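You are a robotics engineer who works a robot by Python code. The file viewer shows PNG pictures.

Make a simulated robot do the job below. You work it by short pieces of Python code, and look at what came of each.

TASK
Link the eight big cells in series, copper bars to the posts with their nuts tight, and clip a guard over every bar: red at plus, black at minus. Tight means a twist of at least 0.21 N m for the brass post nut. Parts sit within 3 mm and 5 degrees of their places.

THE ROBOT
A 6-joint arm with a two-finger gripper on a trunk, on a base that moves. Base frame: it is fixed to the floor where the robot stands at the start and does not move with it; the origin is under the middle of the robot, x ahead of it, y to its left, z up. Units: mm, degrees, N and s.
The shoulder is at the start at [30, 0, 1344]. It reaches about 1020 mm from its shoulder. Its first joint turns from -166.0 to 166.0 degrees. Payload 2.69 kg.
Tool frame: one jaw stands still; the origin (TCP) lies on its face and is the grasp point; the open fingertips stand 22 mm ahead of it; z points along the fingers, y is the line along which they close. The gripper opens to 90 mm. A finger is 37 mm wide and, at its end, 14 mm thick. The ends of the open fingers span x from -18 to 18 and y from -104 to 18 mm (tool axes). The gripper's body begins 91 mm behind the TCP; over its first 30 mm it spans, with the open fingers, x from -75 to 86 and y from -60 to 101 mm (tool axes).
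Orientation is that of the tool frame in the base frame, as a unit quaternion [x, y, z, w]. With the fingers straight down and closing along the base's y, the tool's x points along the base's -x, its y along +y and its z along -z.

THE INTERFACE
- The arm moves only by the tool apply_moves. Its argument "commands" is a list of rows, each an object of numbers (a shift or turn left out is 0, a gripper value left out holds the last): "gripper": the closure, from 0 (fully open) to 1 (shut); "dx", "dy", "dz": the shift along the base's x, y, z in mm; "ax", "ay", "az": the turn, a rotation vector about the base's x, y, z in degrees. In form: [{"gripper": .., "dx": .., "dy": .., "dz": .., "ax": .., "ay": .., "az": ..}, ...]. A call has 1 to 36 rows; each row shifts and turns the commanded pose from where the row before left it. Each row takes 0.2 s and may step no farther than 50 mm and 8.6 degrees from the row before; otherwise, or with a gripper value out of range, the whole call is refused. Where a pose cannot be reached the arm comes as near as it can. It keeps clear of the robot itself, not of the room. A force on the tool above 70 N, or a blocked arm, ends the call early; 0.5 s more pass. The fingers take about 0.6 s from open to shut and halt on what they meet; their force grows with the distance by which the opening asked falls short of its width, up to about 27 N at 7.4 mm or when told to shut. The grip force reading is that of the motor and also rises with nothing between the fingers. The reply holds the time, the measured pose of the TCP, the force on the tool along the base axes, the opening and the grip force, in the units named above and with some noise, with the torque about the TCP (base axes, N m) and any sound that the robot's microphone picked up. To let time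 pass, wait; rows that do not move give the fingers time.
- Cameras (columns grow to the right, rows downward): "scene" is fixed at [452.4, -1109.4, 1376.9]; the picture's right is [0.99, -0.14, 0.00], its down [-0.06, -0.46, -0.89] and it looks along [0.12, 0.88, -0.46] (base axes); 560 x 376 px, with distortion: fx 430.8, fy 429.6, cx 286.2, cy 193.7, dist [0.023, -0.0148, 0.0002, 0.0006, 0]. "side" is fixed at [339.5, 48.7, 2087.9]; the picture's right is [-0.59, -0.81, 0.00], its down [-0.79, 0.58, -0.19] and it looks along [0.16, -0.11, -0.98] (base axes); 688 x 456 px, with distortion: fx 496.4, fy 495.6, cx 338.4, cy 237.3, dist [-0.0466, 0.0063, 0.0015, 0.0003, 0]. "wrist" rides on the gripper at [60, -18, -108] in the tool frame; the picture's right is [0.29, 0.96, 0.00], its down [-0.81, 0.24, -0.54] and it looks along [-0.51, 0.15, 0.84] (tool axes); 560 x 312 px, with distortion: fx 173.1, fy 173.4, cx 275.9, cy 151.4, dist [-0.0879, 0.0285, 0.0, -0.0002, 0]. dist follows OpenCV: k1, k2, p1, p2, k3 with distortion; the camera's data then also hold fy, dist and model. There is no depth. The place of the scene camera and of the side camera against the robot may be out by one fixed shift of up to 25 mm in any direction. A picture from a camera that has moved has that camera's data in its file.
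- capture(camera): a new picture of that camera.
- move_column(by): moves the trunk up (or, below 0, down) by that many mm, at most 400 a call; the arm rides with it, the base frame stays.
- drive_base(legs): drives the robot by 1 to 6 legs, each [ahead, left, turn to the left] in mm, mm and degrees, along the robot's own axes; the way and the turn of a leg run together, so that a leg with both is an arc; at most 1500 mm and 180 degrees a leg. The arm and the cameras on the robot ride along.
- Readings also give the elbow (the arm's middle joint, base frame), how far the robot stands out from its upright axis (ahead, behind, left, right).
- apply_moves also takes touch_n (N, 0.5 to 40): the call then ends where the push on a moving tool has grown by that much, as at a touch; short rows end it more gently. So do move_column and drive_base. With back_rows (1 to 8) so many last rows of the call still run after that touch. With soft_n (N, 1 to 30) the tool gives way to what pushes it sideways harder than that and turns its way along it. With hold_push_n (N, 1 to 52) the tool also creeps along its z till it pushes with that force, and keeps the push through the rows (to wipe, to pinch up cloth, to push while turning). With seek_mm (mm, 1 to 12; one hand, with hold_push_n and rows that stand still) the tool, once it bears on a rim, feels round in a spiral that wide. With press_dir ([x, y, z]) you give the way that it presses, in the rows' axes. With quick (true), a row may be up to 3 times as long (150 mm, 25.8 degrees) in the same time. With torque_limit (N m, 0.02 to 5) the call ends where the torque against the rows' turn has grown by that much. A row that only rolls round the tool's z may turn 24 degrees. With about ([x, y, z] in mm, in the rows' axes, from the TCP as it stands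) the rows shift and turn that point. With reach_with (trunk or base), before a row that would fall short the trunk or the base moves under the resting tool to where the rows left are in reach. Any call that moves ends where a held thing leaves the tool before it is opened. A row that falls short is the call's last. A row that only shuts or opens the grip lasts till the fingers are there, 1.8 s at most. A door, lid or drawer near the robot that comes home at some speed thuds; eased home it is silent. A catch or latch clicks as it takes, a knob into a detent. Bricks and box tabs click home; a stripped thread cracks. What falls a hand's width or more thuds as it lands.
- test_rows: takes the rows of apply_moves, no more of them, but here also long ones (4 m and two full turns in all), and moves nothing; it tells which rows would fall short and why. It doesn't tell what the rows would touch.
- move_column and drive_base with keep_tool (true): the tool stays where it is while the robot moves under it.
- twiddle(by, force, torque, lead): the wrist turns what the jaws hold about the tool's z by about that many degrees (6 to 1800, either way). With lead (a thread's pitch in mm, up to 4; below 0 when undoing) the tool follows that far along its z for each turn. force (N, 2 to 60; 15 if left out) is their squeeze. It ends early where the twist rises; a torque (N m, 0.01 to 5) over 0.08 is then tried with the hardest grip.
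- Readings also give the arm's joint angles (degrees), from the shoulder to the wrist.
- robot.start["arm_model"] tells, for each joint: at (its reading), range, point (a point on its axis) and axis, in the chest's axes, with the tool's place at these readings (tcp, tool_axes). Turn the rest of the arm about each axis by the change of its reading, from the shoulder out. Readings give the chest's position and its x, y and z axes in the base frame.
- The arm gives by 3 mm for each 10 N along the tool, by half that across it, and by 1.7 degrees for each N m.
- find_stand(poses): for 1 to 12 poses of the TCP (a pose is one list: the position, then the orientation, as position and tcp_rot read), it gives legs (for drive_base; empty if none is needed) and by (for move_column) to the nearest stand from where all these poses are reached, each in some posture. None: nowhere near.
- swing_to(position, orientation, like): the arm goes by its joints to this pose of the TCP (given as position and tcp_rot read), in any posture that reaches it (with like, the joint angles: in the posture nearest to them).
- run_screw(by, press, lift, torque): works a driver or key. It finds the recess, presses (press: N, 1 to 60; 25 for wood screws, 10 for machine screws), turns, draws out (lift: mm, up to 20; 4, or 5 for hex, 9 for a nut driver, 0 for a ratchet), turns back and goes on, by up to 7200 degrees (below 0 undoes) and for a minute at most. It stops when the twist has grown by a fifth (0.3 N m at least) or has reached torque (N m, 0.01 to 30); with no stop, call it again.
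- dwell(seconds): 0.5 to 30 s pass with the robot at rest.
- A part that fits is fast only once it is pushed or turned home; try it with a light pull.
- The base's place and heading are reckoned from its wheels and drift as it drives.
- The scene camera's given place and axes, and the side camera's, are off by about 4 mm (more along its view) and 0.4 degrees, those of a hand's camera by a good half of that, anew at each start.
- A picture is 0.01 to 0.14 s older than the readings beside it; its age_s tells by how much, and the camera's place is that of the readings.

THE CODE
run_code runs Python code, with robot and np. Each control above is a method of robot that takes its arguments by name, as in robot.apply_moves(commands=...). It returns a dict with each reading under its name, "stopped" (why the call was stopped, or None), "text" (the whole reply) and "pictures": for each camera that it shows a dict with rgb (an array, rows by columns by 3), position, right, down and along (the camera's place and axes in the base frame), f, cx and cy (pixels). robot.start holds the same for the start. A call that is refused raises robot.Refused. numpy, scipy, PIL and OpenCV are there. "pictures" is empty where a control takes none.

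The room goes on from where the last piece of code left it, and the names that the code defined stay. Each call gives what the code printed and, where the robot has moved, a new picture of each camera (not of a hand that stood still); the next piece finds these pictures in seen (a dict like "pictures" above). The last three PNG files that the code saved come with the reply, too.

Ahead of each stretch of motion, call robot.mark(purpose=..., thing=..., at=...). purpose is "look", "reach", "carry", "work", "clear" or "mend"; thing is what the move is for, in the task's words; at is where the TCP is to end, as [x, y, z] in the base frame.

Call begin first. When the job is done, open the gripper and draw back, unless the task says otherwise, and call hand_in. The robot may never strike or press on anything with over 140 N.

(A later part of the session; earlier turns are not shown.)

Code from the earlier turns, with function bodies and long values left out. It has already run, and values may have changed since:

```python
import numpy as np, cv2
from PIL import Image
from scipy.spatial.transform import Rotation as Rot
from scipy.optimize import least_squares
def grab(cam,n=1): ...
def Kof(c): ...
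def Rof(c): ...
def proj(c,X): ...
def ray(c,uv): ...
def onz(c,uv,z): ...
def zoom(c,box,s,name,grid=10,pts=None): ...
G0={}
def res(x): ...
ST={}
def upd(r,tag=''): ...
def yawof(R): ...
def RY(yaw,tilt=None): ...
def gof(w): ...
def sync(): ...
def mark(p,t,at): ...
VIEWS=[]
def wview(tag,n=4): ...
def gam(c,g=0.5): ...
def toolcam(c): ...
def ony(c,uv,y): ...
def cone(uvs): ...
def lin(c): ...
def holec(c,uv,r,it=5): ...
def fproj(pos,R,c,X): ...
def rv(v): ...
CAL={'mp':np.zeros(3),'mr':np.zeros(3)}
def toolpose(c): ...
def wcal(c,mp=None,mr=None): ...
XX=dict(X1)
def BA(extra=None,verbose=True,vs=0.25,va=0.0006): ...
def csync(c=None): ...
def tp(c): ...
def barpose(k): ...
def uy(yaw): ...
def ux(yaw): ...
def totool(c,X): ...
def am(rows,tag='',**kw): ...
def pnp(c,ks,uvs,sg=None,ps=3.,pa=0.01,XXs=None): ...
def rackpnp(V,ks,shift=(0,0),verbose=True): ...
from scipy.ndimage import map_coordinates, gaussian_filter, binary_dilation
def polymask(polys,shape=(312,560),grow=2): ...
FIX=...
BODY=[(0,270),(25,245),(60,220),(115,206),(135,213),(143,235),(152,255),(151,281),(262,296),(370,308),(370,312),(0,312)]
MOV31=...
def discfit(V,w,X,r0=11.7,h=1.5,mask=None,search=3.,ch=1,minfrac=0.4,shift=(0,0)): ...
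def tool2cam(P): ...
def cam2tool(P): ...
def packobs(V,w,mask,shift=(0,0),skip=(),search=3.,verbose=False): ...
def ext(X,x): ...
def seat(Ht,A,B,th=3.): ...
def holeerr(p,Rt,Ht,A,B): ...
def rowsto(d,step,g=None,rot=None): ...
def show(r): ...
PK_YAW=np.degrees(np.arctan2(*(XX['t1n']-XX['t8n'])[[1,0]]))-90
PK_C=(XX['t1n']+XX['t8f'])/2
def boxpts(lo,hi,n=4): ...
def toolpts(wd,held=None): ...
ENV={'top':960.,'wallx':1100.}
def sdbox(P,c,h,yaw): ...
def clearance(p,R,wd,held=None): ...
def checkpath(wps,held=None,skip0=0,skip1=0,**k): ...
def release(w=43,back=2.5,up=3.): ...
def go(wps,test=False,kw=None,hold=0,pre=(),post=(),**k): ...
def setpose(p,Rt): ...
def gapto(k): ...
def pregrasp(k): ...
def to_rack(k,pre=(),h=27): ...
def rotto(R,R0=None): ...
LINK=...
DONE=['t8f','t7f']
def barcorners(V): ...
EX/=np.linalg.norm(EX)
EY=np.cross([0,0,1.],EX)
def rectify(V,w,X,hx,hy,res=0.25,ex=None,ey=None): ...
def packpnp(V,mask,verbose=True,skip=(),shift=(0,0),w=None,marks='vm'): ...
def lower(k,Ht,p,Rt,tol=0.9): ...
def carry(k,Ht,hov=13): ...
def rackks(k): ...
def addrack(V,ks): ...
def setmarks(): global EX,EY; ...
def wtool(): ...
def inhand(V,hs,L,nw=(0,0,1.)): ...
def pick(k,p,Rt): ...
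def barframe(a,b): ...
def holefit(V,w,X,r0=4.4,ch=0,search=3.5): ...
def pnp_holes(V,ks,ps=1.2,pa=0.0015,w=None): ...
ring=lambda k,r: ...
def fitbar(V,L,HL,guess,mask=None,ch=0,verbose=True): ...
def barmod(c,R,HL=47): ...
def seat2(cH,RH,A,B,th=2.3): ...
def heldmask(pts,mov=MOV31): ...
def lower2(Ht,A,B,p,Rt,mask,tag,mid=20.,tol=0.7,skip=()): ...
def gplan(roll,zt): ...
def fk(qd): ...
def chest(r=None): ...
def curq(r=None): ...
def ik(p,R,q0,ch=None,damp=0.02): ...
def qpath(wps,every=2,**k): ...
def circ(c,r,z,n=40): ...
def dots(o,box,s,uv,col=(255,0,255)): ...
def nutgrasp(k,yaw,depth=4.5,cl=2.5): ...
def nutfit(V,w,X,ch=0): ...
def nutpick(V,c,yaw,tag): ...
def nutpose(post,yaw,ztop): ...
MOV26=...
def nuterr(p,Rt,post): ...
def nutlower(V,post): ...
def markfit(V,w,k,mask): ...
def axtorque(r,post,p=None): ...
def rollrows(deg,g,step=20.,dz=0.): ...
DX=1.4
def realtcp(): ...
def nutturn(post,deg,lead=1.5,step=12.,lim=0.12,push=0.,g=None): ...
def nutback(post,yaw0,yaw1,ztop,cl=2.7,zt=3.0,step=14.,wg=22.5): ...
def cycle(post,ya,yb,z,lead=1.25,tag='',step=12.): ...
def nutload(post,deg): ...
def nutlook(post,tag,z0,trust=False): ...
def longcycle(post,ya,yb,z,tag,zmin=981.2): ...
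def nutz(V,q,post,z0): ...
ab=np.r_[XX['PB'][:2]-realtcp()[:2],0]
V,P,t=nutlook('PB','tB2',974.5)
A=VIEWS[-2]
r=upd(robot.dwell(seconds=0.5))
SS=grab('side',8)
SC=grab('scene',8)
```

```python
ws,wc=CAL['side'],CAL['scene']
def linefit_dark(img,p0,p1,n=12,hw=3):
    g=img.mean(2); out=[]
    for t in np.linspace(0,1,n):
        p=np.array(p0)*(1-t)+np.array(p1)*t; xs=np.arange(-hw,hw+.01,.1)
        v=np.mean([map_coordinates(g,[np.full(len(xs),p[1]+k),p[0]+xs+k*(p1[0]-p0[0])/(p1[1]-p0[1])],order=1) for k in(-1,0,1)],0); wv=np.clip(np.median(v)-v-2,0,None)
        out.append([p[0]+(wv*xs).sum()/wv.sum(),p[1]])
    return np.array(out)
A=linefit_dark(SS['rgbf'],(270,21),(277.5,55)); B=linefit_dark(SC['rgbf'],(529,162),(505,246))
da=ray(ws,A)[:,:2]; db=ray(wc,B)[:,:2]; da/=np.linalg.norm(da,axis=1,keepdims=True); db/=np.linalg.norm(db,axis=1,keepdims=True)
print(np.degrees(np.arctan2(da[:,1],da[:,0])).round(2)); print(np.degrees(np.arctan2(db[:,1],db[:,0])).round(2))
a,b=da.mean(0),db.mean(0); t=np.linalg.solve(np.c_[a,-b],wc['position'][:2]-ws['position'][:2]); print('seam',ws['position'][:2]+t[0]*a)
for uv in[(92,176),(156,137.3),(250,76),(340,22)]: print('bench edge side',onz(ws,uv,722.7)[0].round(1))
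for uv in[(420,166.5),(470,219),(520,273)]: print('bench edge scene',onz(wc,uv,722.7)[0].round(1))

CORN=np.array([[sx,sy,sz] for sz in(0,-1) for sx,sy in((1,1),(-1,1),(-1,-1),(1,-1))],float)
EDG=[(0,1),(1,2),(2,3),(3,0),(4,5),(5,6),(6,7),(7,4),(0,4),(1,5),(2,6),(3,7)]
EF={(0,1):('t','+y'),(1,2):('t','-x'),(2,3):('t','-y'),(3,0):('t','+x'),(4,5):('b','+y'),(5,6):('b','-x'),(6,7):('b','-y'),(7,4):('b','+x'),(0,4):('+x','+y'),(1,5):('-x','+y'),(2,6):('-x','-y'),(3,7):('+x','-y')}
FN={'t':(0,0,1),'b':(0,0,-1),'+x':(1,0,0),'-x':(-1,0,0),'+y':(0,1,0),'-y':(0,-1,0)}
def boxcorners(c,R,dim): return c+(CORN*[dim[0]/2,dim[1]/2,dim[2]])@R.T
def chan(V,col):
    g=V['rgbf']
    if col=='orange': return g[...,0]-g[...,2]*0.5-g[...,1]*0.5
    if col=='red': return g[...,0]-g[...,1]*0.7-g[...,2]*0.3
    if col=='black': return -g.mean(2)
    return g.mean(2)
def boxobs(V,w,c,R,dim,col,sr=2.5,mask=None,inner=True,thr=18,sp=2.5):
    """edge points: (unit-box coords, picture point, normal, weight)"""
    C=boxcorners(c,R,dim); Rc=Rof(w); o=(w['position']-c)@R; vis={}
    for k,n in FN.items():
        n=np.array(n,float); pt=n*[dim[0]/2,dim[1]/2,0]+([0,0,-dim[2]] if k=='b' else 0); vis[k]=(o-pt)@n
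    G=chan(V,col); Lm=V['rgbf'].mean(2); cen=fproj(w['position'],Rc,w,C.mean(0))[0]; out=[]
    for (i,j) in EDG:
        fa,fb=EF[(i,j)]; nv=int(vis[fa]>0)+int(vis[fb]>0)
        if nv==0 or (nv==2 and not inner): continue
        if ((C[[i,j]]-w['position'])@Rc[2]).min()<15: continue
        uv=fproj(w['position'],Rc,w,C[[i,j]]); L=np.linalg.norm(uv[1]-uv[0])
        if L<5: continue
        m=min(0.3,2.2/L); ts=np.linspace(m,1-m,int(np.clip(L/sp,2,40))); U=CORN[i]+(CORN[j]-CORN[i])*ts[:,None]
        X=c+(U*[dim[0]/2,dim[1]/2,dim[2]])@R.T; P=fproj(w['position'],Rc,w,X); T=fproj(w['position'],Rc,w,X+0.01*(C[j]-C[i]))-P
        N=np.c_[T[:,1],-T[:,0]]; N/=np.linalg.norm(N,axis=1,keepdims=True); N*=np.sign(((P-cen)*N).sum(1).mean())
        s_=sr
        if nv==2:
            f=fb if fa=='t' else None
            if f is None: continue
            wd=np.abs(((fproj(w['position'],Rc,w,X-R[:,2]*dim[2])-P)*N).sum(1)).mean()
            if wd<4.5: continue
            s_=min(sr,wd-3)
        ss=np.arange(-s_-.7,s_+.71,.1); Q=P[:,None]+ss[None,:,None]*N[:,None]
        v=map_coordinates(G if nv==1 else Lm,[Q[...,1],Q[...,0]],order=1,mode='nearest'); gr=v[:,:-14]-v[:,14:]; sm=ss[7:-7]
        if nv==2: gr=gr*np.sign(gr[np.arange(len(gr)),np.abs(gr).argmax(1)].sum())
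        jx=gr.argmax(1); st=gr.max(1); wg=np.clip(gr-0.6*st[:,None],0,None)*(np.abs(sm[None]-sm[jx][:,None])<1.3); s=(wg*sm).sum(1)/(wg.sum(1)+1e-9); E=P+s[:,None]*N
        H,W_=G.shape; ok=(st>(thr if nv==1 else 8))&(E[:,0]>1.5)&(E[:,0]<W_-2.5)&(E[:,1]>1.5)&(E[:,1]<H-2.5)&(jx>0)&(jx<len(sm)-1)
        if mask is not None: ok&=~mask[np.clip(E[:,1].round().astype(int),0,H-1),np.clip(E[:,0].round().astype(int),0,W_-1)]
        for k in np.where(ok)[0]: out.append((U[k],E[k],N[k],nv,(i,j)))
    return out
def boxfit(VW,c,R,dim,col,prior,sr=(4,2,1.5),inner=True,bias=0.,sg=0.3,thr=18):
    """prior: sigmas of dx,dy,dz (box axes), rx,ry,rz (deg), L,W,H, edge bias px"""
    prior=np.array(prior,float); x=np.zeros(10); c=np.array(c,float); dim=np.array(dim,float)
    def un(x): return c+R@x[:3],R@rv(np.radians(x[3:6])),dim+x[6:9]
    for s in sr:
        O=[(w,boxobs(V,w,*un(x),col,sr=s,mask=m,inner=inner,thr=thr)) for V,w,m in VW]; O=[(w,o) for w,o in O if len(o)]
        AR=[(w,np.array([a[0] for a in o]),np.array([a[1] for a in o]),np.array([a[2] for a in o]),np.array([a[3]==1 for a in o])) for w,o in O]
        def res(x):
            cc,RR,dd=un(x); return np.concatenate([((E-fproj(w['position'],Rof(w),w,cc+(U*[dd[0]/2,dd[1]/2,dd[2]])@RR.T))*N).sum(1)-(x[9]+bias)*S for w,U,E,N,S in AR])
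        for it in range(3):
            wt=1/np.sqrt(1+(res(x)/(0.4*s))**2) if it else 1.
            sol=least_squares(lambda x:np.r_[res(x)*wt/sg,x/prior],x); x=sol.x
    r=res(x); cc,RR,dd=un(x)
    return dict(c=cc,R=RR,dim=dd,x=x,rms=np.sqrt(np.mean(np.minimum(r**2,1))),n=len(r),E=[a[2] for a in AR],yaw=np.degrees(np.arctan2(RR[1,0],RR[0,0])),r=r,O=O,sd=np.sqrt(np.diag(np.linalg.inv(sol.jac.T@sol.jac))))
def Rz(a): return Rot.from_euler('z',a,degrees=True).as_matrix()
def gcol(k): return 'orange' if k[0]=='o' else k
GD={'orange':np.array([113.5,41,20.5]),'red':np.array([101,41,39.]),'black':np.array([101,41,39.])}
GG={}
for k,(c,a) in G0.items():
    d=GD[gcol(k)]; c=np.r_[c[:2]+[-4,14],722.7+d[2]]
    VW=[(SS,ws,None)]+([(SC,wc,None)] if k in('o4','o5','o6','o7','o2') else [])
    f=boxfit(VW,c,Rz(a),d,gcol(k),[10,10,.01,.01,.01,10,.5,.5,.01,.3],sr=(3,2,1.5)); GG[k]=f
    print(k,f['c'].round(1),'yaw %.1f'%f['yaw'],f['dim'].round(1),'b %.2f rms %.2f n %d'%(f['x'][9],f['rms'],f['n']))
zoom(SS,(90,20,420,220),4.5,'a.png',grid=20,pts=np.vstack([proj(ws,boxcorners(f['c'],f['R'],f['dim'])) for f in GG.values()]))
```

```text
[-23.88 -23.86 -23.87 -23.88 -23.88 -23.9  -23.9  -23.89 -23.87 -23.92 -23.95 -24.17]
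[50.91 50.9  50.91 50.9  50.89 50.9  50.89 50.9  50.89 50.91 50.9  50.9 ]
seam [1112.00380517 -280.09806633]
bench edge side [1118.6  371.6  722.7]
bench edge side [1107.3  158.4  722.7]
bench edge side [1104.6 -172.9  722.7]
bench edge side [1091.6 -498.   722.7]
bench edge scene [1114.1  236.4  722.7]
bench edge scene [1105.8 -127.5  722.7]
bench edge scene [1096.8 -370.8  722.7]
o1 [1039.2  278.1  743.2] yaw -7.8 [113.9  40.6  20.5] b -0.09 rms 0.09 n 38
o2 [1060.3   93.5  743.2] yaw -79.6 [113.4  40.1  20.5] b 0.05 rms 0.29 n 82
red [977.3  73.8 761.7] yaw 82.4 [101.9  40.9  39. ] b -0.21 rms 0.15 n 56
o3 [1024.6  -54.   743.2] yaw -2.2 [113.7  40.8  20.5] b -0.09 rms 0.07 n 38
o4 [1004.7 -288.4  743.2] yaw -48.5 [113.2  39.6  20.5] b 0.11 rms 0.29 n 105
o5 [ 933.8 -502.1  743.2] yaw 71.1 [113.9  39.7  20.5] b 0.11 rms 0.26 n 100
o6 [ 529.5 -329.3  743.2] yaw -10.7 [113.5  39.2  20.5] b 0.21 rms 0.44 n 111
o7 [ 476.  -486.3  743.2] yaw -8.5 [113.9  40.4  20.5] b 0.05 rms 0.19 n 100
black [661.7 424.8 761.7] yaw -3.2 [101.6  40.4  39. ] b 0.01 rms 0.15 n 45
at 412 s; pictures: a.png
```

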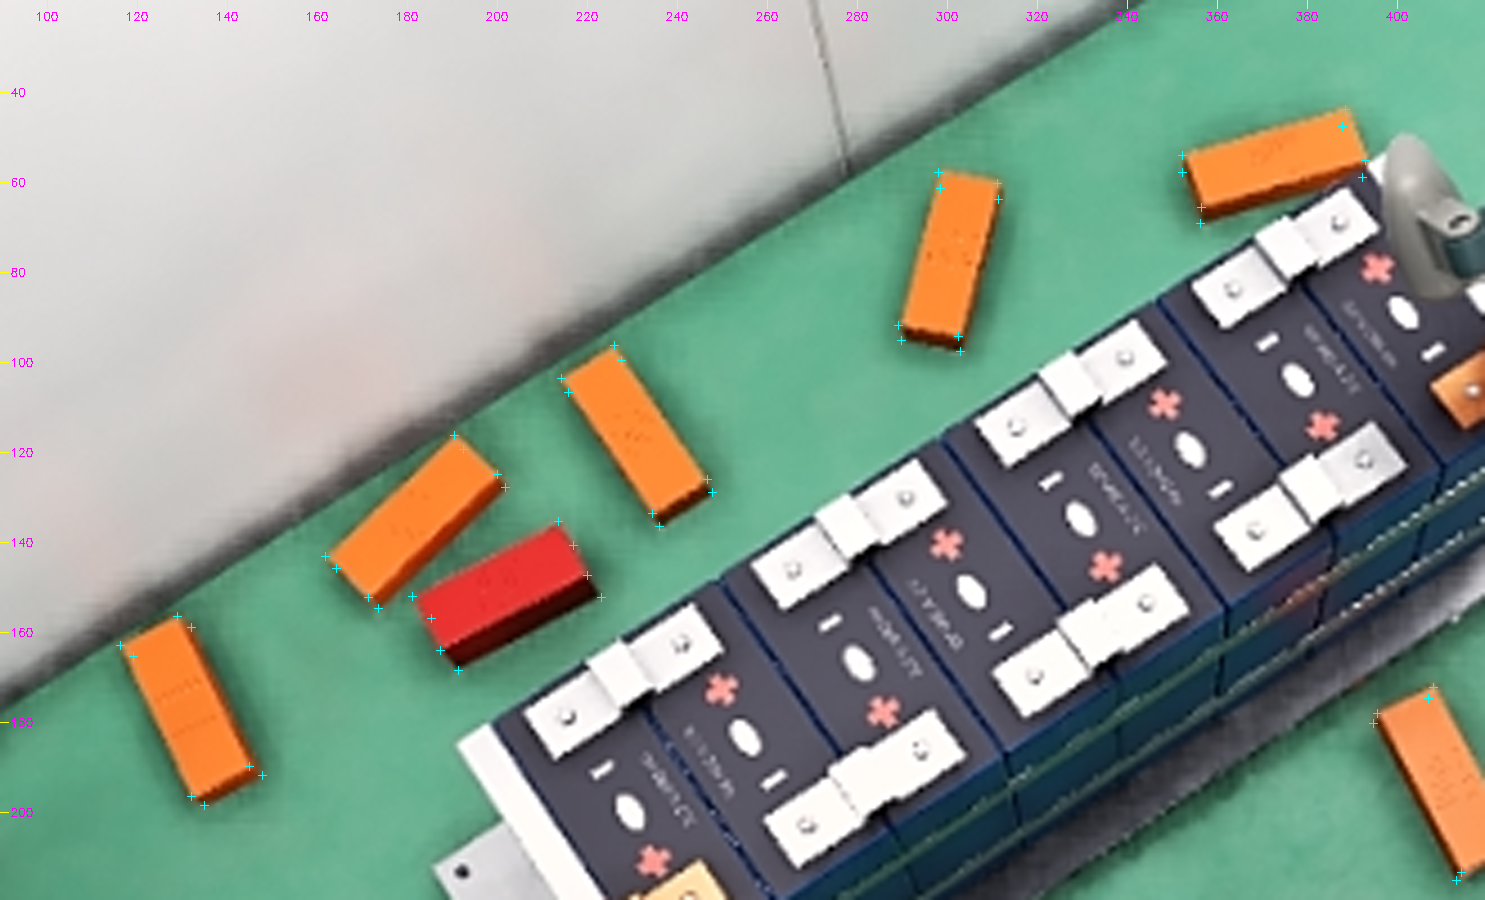

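```python
print(LINK); print(DONE); print(EX,EY,PK_YAW,PK_C)
ENV['wallx']=1117.; ENV['top']=963.
BZ=722.7
def ggrasp(c,yaw,W=40.4,cl=2.5,tip=1.8): return np.r_[c[:2]+(W/2+cl-0.35)*uy(yaw)[:2],BZ+tip+19.8]
p0=ST['cp'].copy(); R0=ST['cR']; g0=ST['g']
ST['cp']=p0+[0,2.7,14]; ST['g']=gof(40)
k='o7'; yw=GG[k]['yaw']; pg=ggrasp(GG[k]['c'],yw)
wps=[(ST['cp']+[0,0,30],None),(np.r_[pg[:2]+[40,0],990],RY(yw),gof(56)),(pg+[0,0,120],None),(pg+[0,0,42],None)]
print(checkpath(wps,skip0=2,blend=[20,90,40])); qpath(wps,every=2,blend=[20,90,40])
ST['cp']=p0; ST['g']=g0
print(MOV31,MOV26,FIX,BODY)
```

```text
{'b7': ('t8f', 't7f'), 'b6': ('t7n', 't6n'), 'b5': ('t6f', 't5f'), 'b4': ('t5n', 't4n'), 'b3': ('t4f', 't3f'), 'b2': ('t3n', 't2n'), 'b1': ('t2f', 't1f')}
['t8f', 't7f', 't7n', 't6n', 't6f', 't5f', 't5n', 't4n', 't4f', 't3f', 't3n', 't2n', 't2f', 't1f', 't1n', 'PR', 't8n', 'PB']
[ 0.99956766 -0.0294024   0.        ] [ 0.0294024   0.99956766 -0.        ] -1.7585095534598167 [ 733.95606638 -165.65887014  945.75277006]
path 12 {'pack': (29.9, 2), 'posts': (18.3, 2), 'wall': (404.2, 2), 'drum': (229.0, 9)} ['every row is in reach']
(18.3, 'every row is in reach')
0 [ 659. -461. 1004.] [ 42.  56.  91.  -0.  33. -42.] 0.0
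2 [ 616. -462. 1015.] [ 45.  52.  98.  -0.  30. -43.] 0.0
4 [ 544. -464.  988.] [ 51.  52. 107.  -0.  21. -43.] 0.0
6 [ 499. -464.  926.] [ 55.  58. 109.  -0.  12. -46.] 0.0
8 [ 481. -464.  851.] [ 57.  68. 105.  -1.   7. -48.] 0.0
10 [ 479. -464.  794.] [ 57.  76.  99.  -1.   5. -48.] 0.0
11 [ 479. -464.  786.] [ 57.  77.  98.  -1.   5. -48.] 0.0
max step [3.  5.1 5.2 0.3 4.6 1.6] min|pitch| 4.8 last [ 57.  77.  98.  -1.   5. -48.]
[(0, 215), (110, 157), (143, 137), (165, 121), (186, 110), (200, 103), (207, 99), (218, 96), (228, 100), (233, 110), (230, 145), (218, 156), (204, 176), (196, 174), (172, 198), (150, 222), (150, 260), (0, 280)] [(0, 212), (110, 160), (143, 139), (170, 122), (190, 111), (203, 104), (213, 101), (224, 98), (235, 102), (240, 115), (238, 140), (222, 158), (208, 178), (199, 176), (175, 200), (150, 225), (150, 260), (0, 280)] [(279, 117), (284, 116), (293, 120), (300, 131), (303, 147), (307, 160), (319, 164), (324, 176), (326, 192), (334, 203), (356, 268), (345, 285), (350, 312), (262, 312), (265, 215), (267, 150)] [(0, 270), (25, 245), (60, 220), (115, 206), (135, 213), (143, 235), (152, 255), (151, 281), (262, 296), (370, 308), (370, 312), (0, 312)]
at 412 s; pictures: scene, wrist, side
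```

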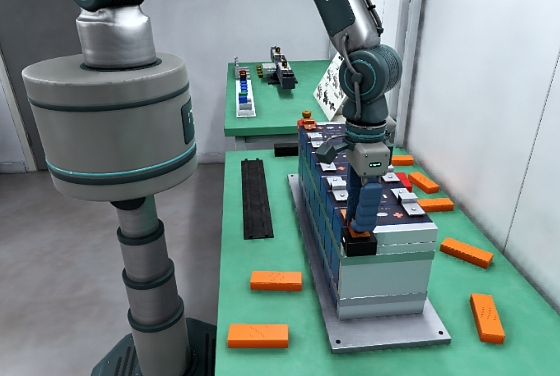

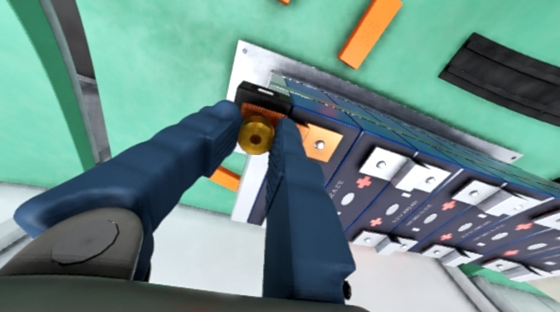

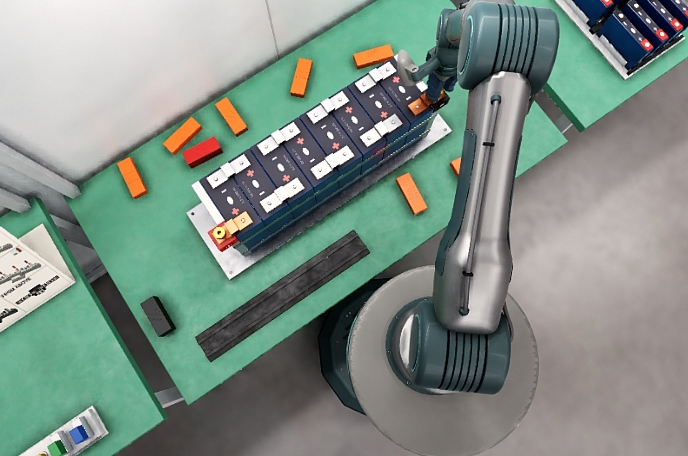

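```python
ST['cp']=np.array([659.7,-462.8,981.4]); ST['cR']=Rot.from_euler('z',-0.9,degrees=True)*ST['cR']
mark('clear','brass nut on the minus post',ST['cp']+[0,0,44])
pre=release(40,2.7,4); r=upd(robot.apply_moves(commands=pre+[dict(gripper=gof(40),dz=10.)])); ST['cp']=ST['cp']+[0,0,10]; show(r)
Vx=grab('wrist',1); ST['cR']=Rot.from_matrix(toolpose(Vx)[1])
wps=[(ST['cp']+[0,0,30],None),(np.r_[pg[:2]+[40,0],990],RY(yw),gof(54)),(pg+[0,0,120],None),(pg+[0,0,42],None)]
mark('reach','orange guard',pg)
r=go(wps,blend=[20,90,40],hold=1)
V=wview('pre o7'); Image.fromarray(cv2.resize(V['rgb'],None,fx=2.5,fy=2.5,interpolation=cv2.INTER_CUBIC)).save('a.png')
```

```text
t 413.8 p [661.1, -461.8, 995.9] yaw 0.23 zaxis [-0.01  0.01] F [0.8, 0.4, 0.1] T [0.01, 0.03, -0.01] w 39.4 0.0 stop  []
t 416.6 p [481.8, -466.0, 785.6] yaw -8.60 zaxis [ 0.0017 -0.0041] F [0.4, 0.0, -0.5] T [0.01, 0.01, 0.03] w 54.4 0.0 stop  []
   rows 13 err [ 2.5 -1.8 -0.7] [-0.24 -0.1  -0.14]
at 417 s; pictures: scene, wrist, side, a.png
```

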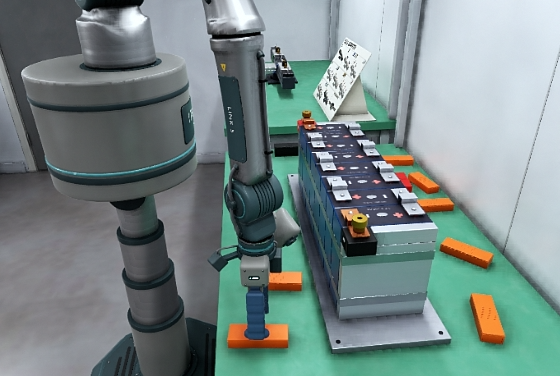

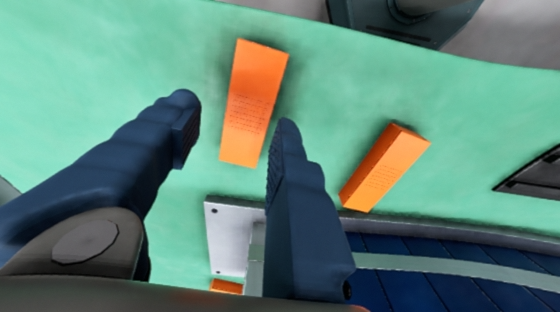

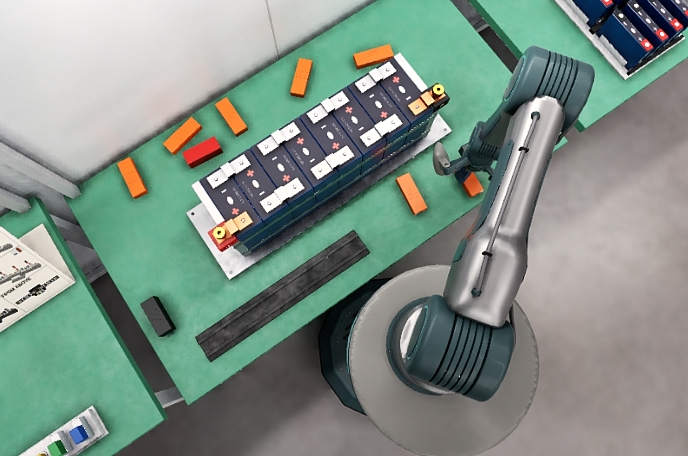

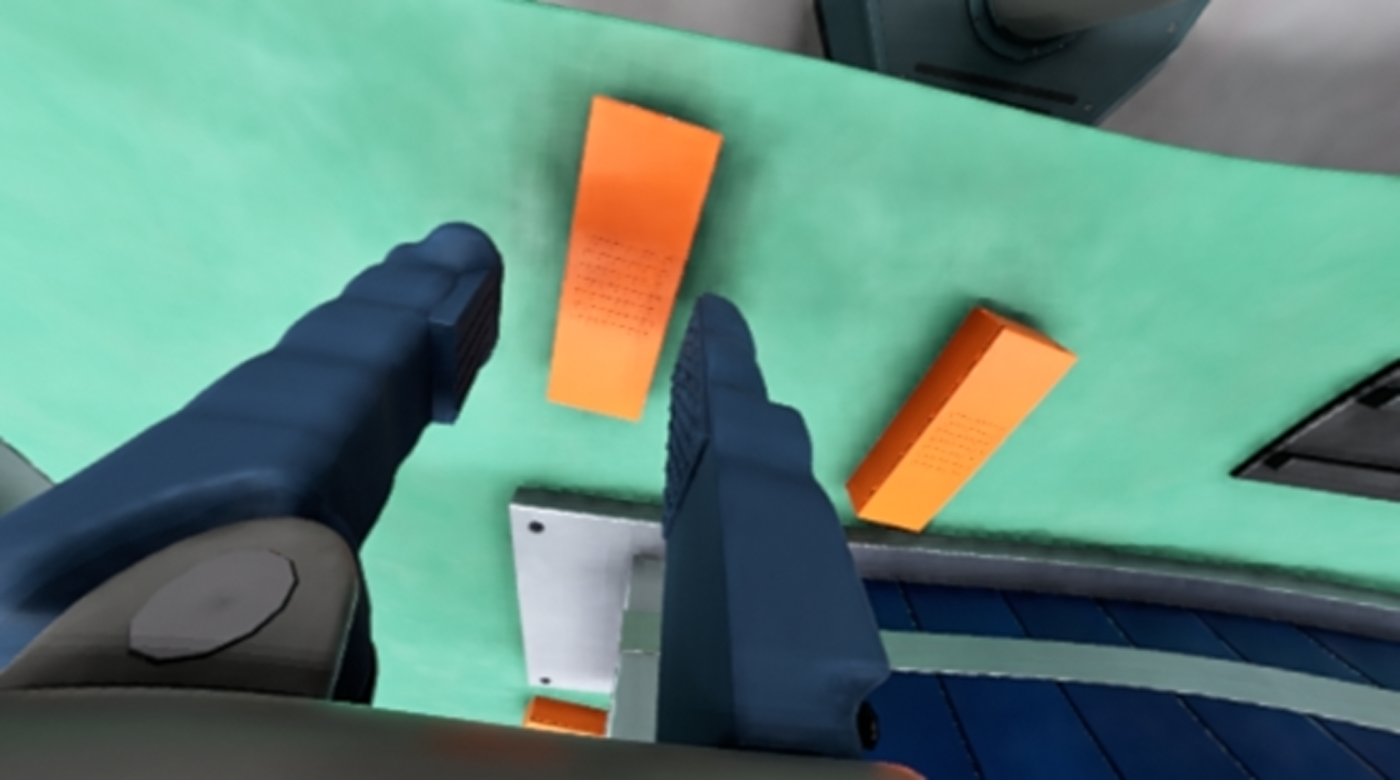

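```python
MOVW=[(0,205),(100,140),(135,112),(160,96),(180,88),(196,92),(202,104),(201,135),(183,171),(172,171),(150,205),(152,280),(0,280)]
MG=polymask([FIX,BODY,MOVW])
w=wcal(V); F={}
for k in('o7','o6'):
    f=boxfit([(V,w,MG)],GG[k]['c'],GG[k]['R'],GD['orange'],'orange',[5,5,.01,.01,.01,5,3,3,3 if k=='o6' else .01,.01],sr=(6,3,1.5,1.5)); F[k]=f
    print(k,f['c'].round(2),'yaw %.2f'%f['yaw'],f['dim'].round(2),'b %.2f rms %.2f n %d'%(f['x'][9],f['rms'],f['n']))
    f=boxfit([(V,w,MG)],f['c'],f['R'],f['dim'],'orange',[5,5,.01,2,2,5,3,3,3 if k=='o6' else .01,.01],sr=(1.5,))
    print('  free tilt',f['x'].round(2),f['sd'].round(2),round(f['rms'],2))
zoom(V,(200,20,440,225),5.5,'a.png',pts=np.vstack([proj(w,boxcorners(f['c'],f['R'],f['dim'])) for f in F.values()]+[f['E'][0][::3] for f in F.values()]))
p,Rt=toolpose(V); print(p,Rt[:2,2],yawof(Rot.from_matrix(Rt)))
```

```text
o7 [ 476.21 -489.    743.2 ] yaw -8.52 [115.25  40.72  20.5 ] b 0.00 rms 0.12 n 114
  free tilt [-0.25  0.01 -0.   -0.15 -0.45  0.03 -0.2   0.01 -0.    0.  ] [0.23 0.04 0.01 0.66 0.38 0.06 0.21 0.07 0.01 0.01] 0.11
o6 [ 530.08 -330.29  743.21] yaw -10.87 [115.28  40.47  21.93] b -0.00 rms 0.15 n 142
  free tilt [ 0.12 -0.09 -0.    1.7  -0.03 -0.03  0.1  -1.18  0.88 -0.  ] [0.24 0.06 0.01 0.5  0.34 0.32 0.29 0.35 0.29 0.01] 0.11
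[ 479.37218709 -465.05267736  785.89880872] [-0.00061791 -0.00761334] -8.743548144320664
at 417 s; pictures: a.png
```

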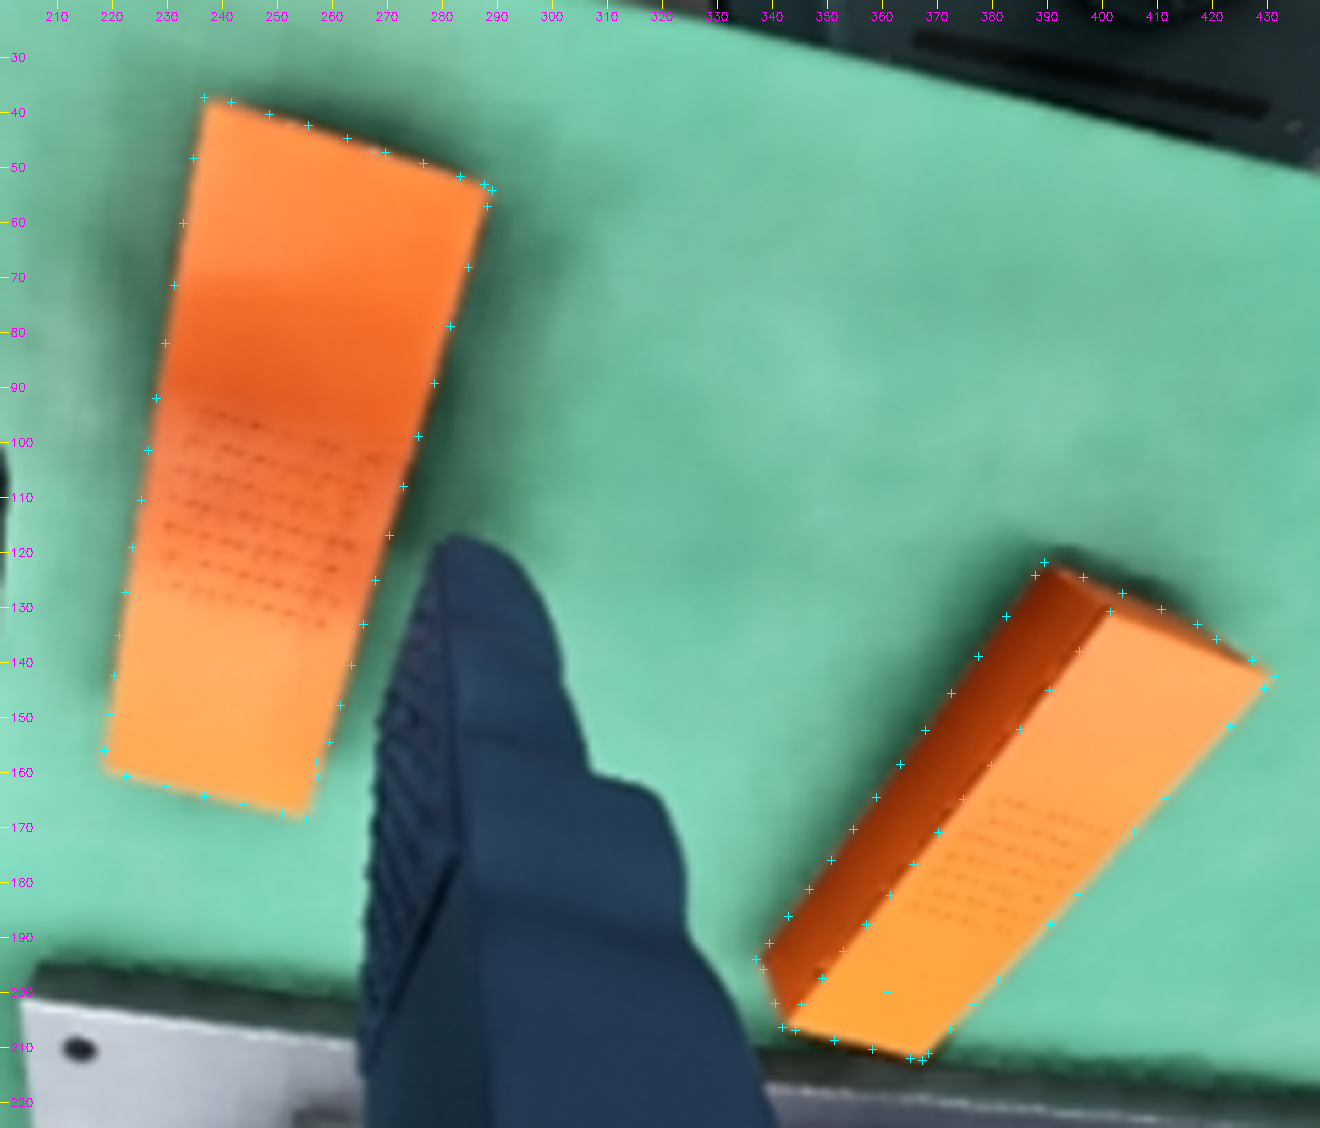

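```python
GD['orange']=np.array([114.2,40.3,21.8])
def gfitw(V,k,c,R,mask,w=None,sr=(6,3,1.5,1.5),zs=2.,thr=18):
    w=w or wcal(V); f=boxfit([(V,w,mask)],c,R,GD[gcol(k)],gcol(k),[5,5,zs,.01,.01,5,.01,.01,.01,.05],sr=sr,thr=thr)
    p,Rt=toolpose(V); f['t']=(f['c']-p)@Rt
    print(k,'c',f['c'].round(2),'yaw %.2f'%f['yaw'],'b %.2f rms %.2f n %d'%(f['x'][9],f['rms'],f['n']),'in tool',f['t'].round(2)); return f
def gdown(V,k,f,yaw,ztool=0.3,cl=2.5,R=None):
    p,Rt=toolpose(V); setpose(p,Rt); W=GD[gcol(k)][1]; R=R or RY(yaw)
    pg=f['c']-R.apply([-DX*0.5,-(W/2+cl-0.35),ztool]); d=pg-p
    rot=(R*ST['cR'].inv()).as_rotvec(degrees=True); rot=np.where(np.abs(rot)>[0.6,0.6,0.3],rot,0)
    r=am(rowsto([d[0],d[1],-10],11,rot=rot)+rowsto([0,0,d[2]+10],5),touch_n=4); return r
f=gfitw(V,'o7',F['o7']['c'],F['o7']['R'],MG)
r=gdown(V,'o7',f,f['yaw'])
V1=wview('down o7'); f1=gfitw(V1,'o7',f['c'],f['R'],MG)
ff=boxfit([(V,wcal(V),MG),(V1,wcal(V1),MG)],f1['c'],f1['R'],GD['orange'],'orange',[5,5,5,.01,.01,5,3,3,.01,.2],sr=(2,1.5)); print(ff['c'].round(2),ff['dim'].round(2),ff['x'][9],ff['rms'])
zoom(V1,(140,0,380,230),4.5,'a.png',pts=np.vstack([proj(wcal(V1),boxcorners(f1['c'],f1['R'],f1['dim'])),f1['E'][0][::3]]))
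```

```text
o7 c [ 475.73 -488.85  744.47] yaw -8.52 b 0.03 rms 0.12 n 116 in tool [  0.01 -23.76  41.61]
t 418.8 p [479.8, -467.4, 745.2] yaw -8.60 zaxis [ 0.0017 -0.0041] F [-0.3, -0.2, 0.1] T [0.02, 0.0, 0.0] w 54.4 0.0 stop  []
   cam tool [ 478.49 -466.24  745.19] yaw -8.68 [ 0.0005 -0.0053]
o7 c [ 476.09 -487.4   743.4 ] yaw -8.46 b -0.01 rms 0.11 n 111 in tool [ -0.83 -21.27   1.9 ]
[ 476.95 -488.02  741.96] [116.37  40.45  21.8 ] -0.24220178476529214 0.47895541909244865
at 419 s; pictures: scene, wrist, side, a.png
```

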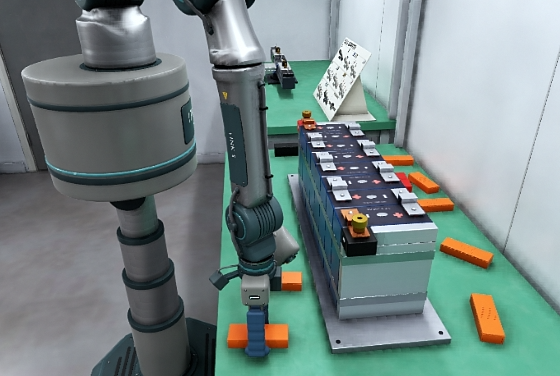

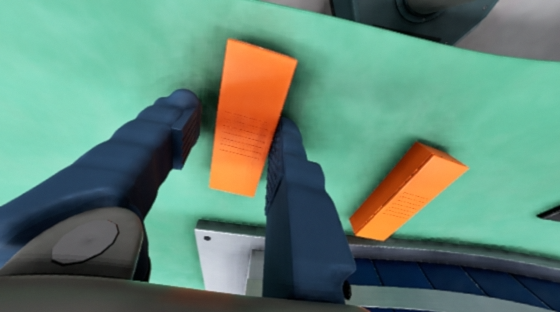

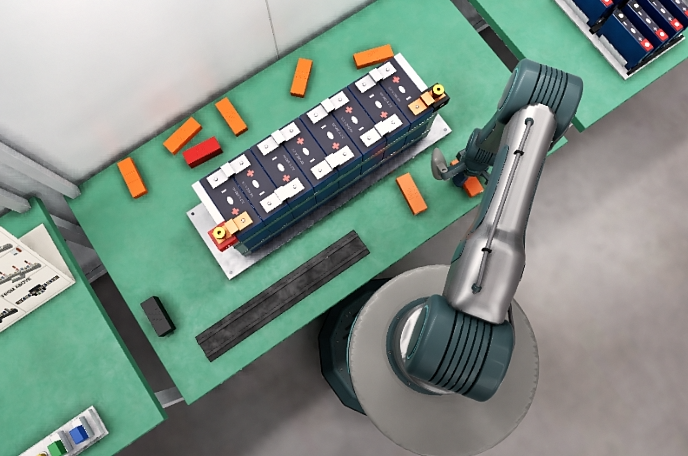

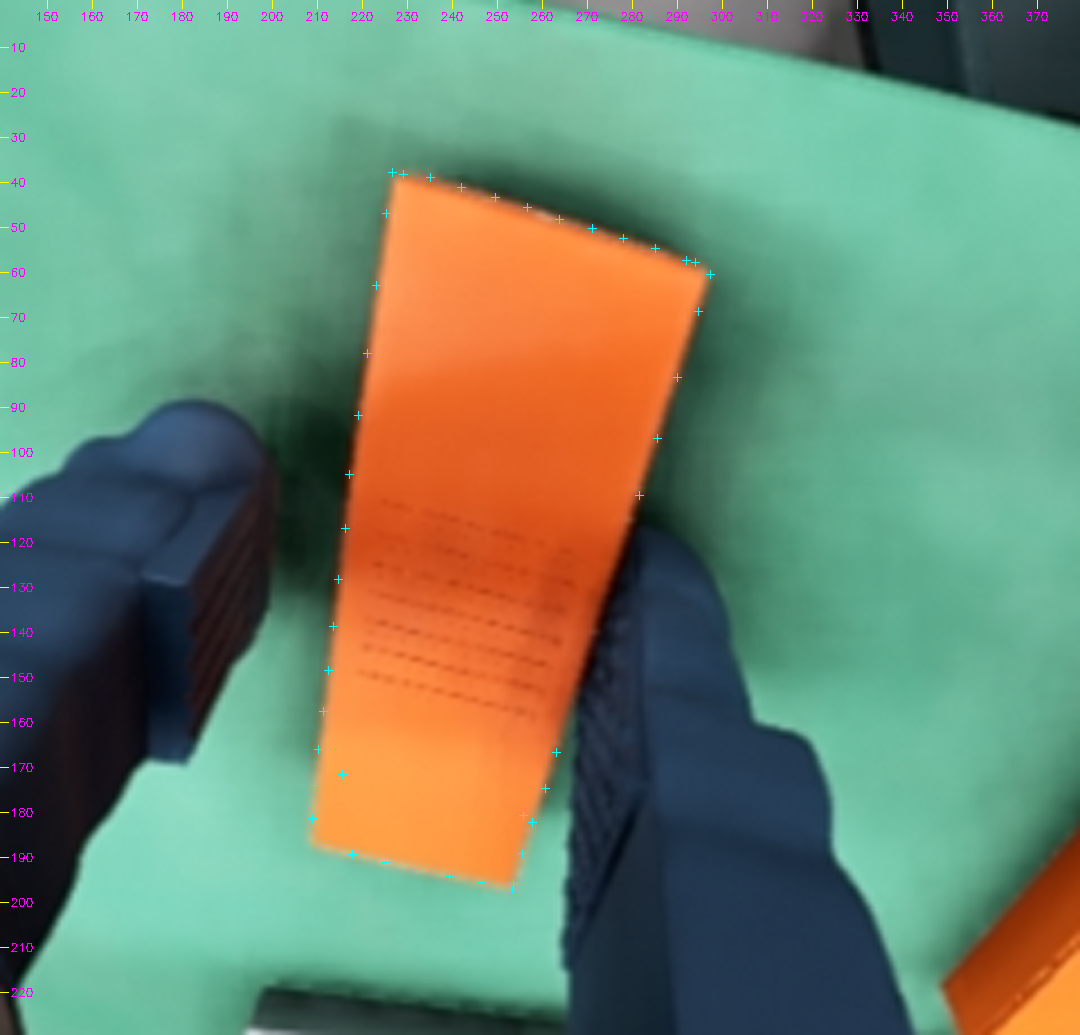

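```python
MOV40=[(0,210),(105,150),(140,126),(165,108),(185,99),(198,92),(212,95),(220,108),(218,140),(205,152),(196,174),(186,172),(165,200),(150,222),(150,262),(0,280)]
MH=polymask([FIX,BODY,MOV40])
def gclose(f1,k,ztool=-0.3):
    W=GD[gcol(k)][1]; Rt=ST['cR'].as_matrix(); y=-Rt[:,1]*max(0,-f1['t'][1]-(W/2-0.35)-0.4); dz=-float(np.clip(f1['t'][2]-ztool,0,3.5)) if f1['t'][2]-ztool>0.6 else 0.
    r=am([dict(gripper=gof(48),dx=y[0]*.4,dy=y[1]*.4,dz=dz*.6),dict(gripper=gof(44),dx=y[0]*.6,dy=y[1]*.6,dz=dz*.4),dict(gripper=gof(30)),dict(gripper=gof(30))]); return r
def ginhand(V,k,t,Rg,mask=None,thr=18,sr=(4,2,1.5,1.2),tp=1.0):
    f=boxfit([(V,wtool(),MH if mask is None else mask)],t,Rg,GD[gcol(k)],gcol(k),[3,3,3,tp,tp,3,.01,.01,.01,.05],sr=sr,thr=thr)
    e=Rot.from_matrix(f['R']@np.diag([-1,1,-1.])).as_rotvec(degrees=True)
    print('in hand',f['c'].round(2),'rot',e.round(2),'b %.2f rms %.2f n %d'%(f['x'][9],f['rms'],f['n']),'sd',f['sd'][:6].round(2)); return f
RG0=np.diag([-1,1,-1.])
r=gclose(f1,'o7')
V2=wview('grip o7'); h=ginhand(V2,'o7',[-0.8,-19.9,0],RG0)
zoom(V2,(140,0,380,230),4.5,'a.png',pts=np.vstack([proj(wtool(),boxcorners(h['c'],h['R'],h['dim'])),h['E'][0][::3]]))
```

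```text
t 420.2 p [479.8, -467.5, 743.2] yaw -8.60 zaxis [-0.0002 -0.002 ] F [-0.1, -0.5, 0.4] T [0.0, -0.04, -0.02] w 38.8 23.1 stop  ['mean force: [-0.07, -0.26, 0.63]']
   cam tool [ 478.45 -466.59  743.23] yaw -8.72 [-0.0008 -0.0026]
in hand [ -1.2  -19.35  -0.09] rot [ 0.13 -0.04 -0.19] b -0.03 rms 0.08 n 98 sd [0.06 0.04 0.15 0.38 0.14 0.04]
at 420 s; pictures: scene, wrist, side, a.png
```

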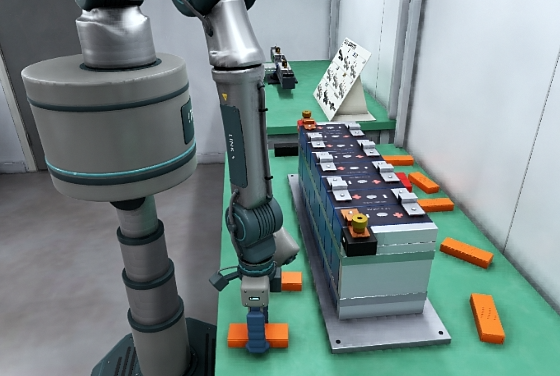

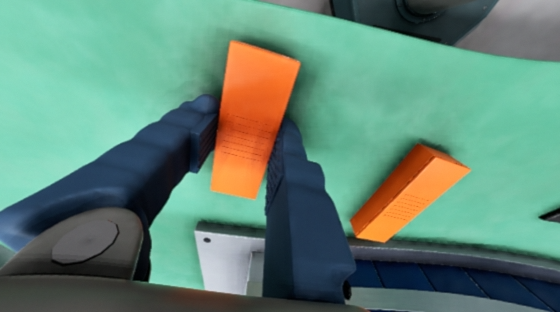

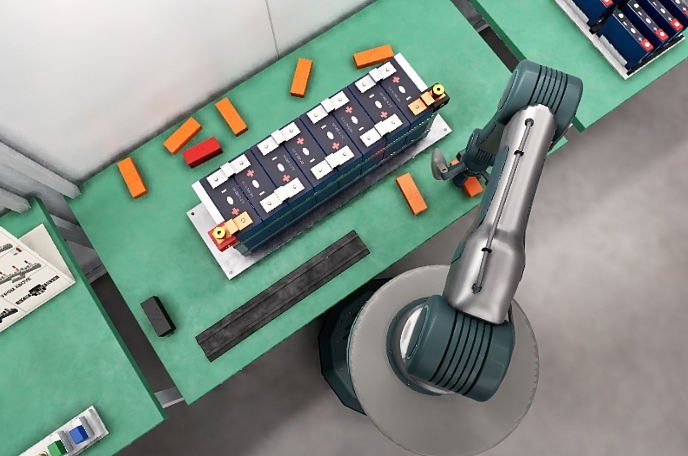

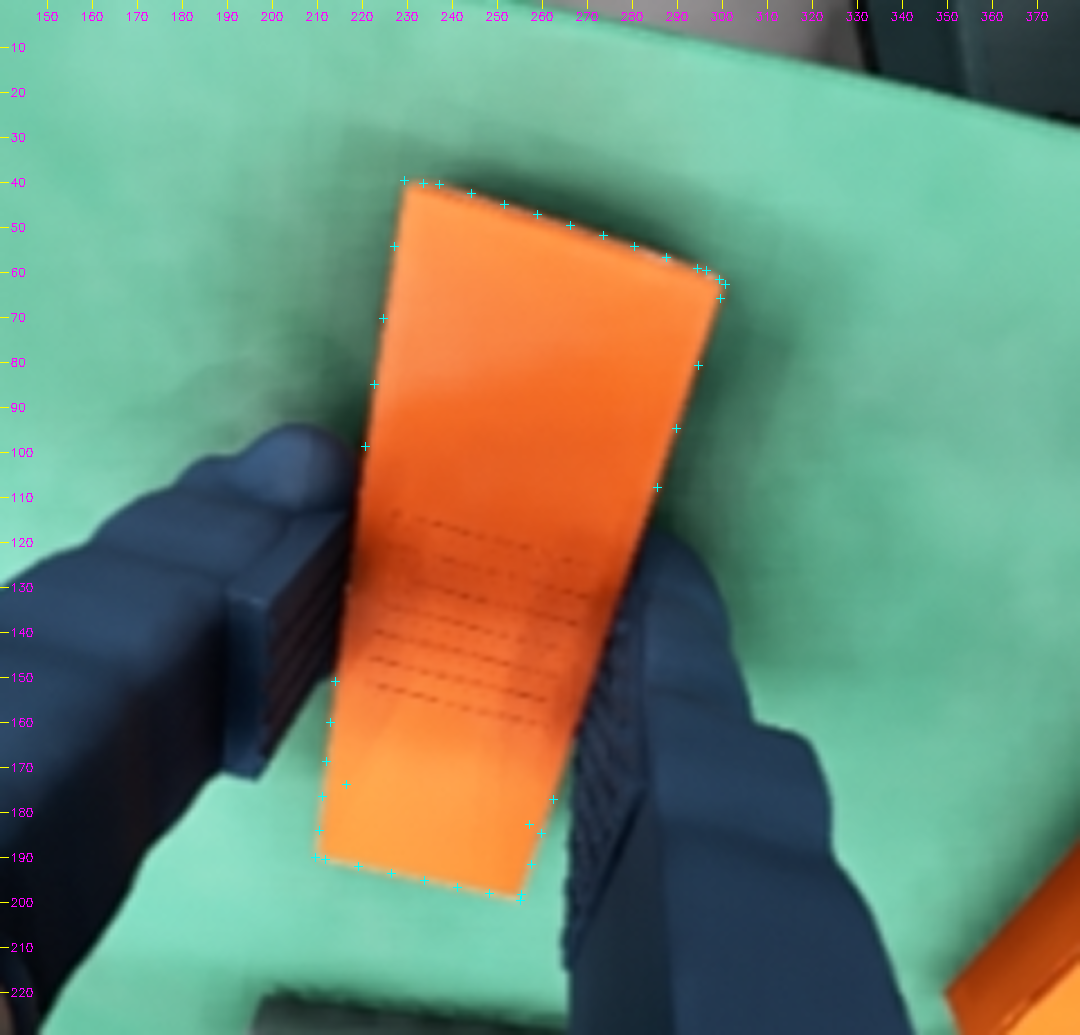

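```python
def gsite(name):
    a,b=(LINK[name] if name in LINK else {'PR':('t1n','PR'),'PB':('t8n','PB')}[name]); return (XX[a]+XX[b])/2
def gpose(site,h,yaw,ztop):
    """tool pose that puts the held guard's top centre over the site, level and along the pack"""
    Rw=Rz(yaw); Rt=Rw@h['R'].T; return np.r_[gsite(site)[:2],ztop]-Rt@h['c'],Rot.from_matrix(Rt)
def gerr(p,Rt,h,site,yaw):
    c=p+Rt@h['c']; Rg=Rt@h['R']; b=c-Rg[:,2]*h['dim'][2]; e=b-gsite(site); e[2]=c[2]
    rot=Rot.from_matrix(Rz(yaw)@Rg.T).as_rotvec(degrees=True); print('guard rim - site',e[:2].round(2),'top z %.2f'%e[2],'rot needed',rot.round(2)); return e,rot
def gbox(h): d=h['dim']; return ((h['c'][0]-d[0]/2,h['c'][1]-d[1]/2,h['c'][2]),(h['c'][0]+d[0]/2,h['c'][1]+d[1]/2,h['c'][2]+d[2]))
def gmask(h): return heldmask(boxcorners(h['c'],h['R'],h['dim']),MOV40)
PY=PK_YAW+0.05
site='b6'; YW=PY-90
pt,Rp=gpose(site,h,YW,993); print(pt,yawof(Rp),Rp.as_matrix()[:2,2])
ST['g']=gof(26)
wps=[(ST['cp']+[0,0,110],None),(np.array([545,-400,1015.]),RY(-60)),(pt+[0,0,22],Rp),(pt,None)]
bl=[80,90,18]
c_,t_=checkpath(wps,held=gbox(h),skip1=2,blend=bl,v=38,acc=11); qpath(wps,every=3,blend=bl,v=38,acc=11)
if c_>8 and 'every row' in t_:
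    mark('carry','orange guard',pt-[0,0,30])
    r=go(wps,blend=bl,v=38,acc=11,hold=1)
    V=wview('hover o7'); h=ginhand(V,'o7',h['c'],h['R'],sr=(2,1.5,1.2)); p,Rt,q,D=packpnp(V,gmask(h),skip=DONE); e,rot=gerr(p,Rt,h,site,YW)
    zoom(V,(100,0,460,260),3.5,'a.png',pts=np.vstack([proj(q,[XX[k] for k in D]),h['E'][0][::3]]))
```

```text
[ 686.79940571 -306.95375896  992.95590582] -91.89403865681619 [0.00230222 0.0006114 ]
path 18 {'pack': (28.5, 15), 'posts': (40.0, 12), 'wall': (324.6, 15), 'drum': (210.1, 10)} ['every row is in reach']
0 [ 478. -467.  750.] [ 57.  82.  93.  -3.   4. -46.] 0.0
3 [ 483. -462.  832.] [ 56.  71. 103.  -2.   6. -45.] 0.0
6 [ 501. -444.  908.] [ 53.  60. 110.  -1.   9. -26.] 0.0
9 [ 534. -413.  975.] [ 48.  51. 115.  -1.  14.   2.] 0.0
12 [ 600. -364. 1014.] [ 38.  47. 114.  -0.  19.  35.] 0.0
15 [ 679. -312. 1014.] [ 28.  49. 107.  -0.  24.  64.] 0.0
17 [ 687. -307.  993.] [ 27.  52. 105.  -0.  22.  65.] 0.0
max step [ 4.2  5.1  4.2  1.2  2.  11.7] min|pitch| 4.4 last [ 27.  52. 105.  -0.  22.  65.]
t 424.5 p [689.0, -307.6, 992.9] yaw -91.94 zaxis [ 0.0014 -0.0014] F [-0.4, -0.3, -0.1] T [0.02, 0.02, -0.01] w 38.8 23.6 stop  []
   rows 19 err [ 2.2 -0.6 -0.1] [-0.12  0.05 -0.05]
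in hand [ -1.2  -19.17   0.06] rot [ 0.17 -0.26 -0.18] b 0.01 rms 0.16 n 94 sd [0.06 0.04 0.16 0.41 0.15 0.04]
pnp [ 687.7  -305.37  993.2 ] yaw -91.92 [ 0.0011 -0.0015] e [-0.52  1.06 -0.81] [ 0.    0.01 -0.  ] rms 0.02 v6 x6
guard rim - site [1.04 1.46] top z 993.12 rot needed [ 0.34 -0.12  0.03]
at 424 s; pictures: scene, wrist, side, a.png
```

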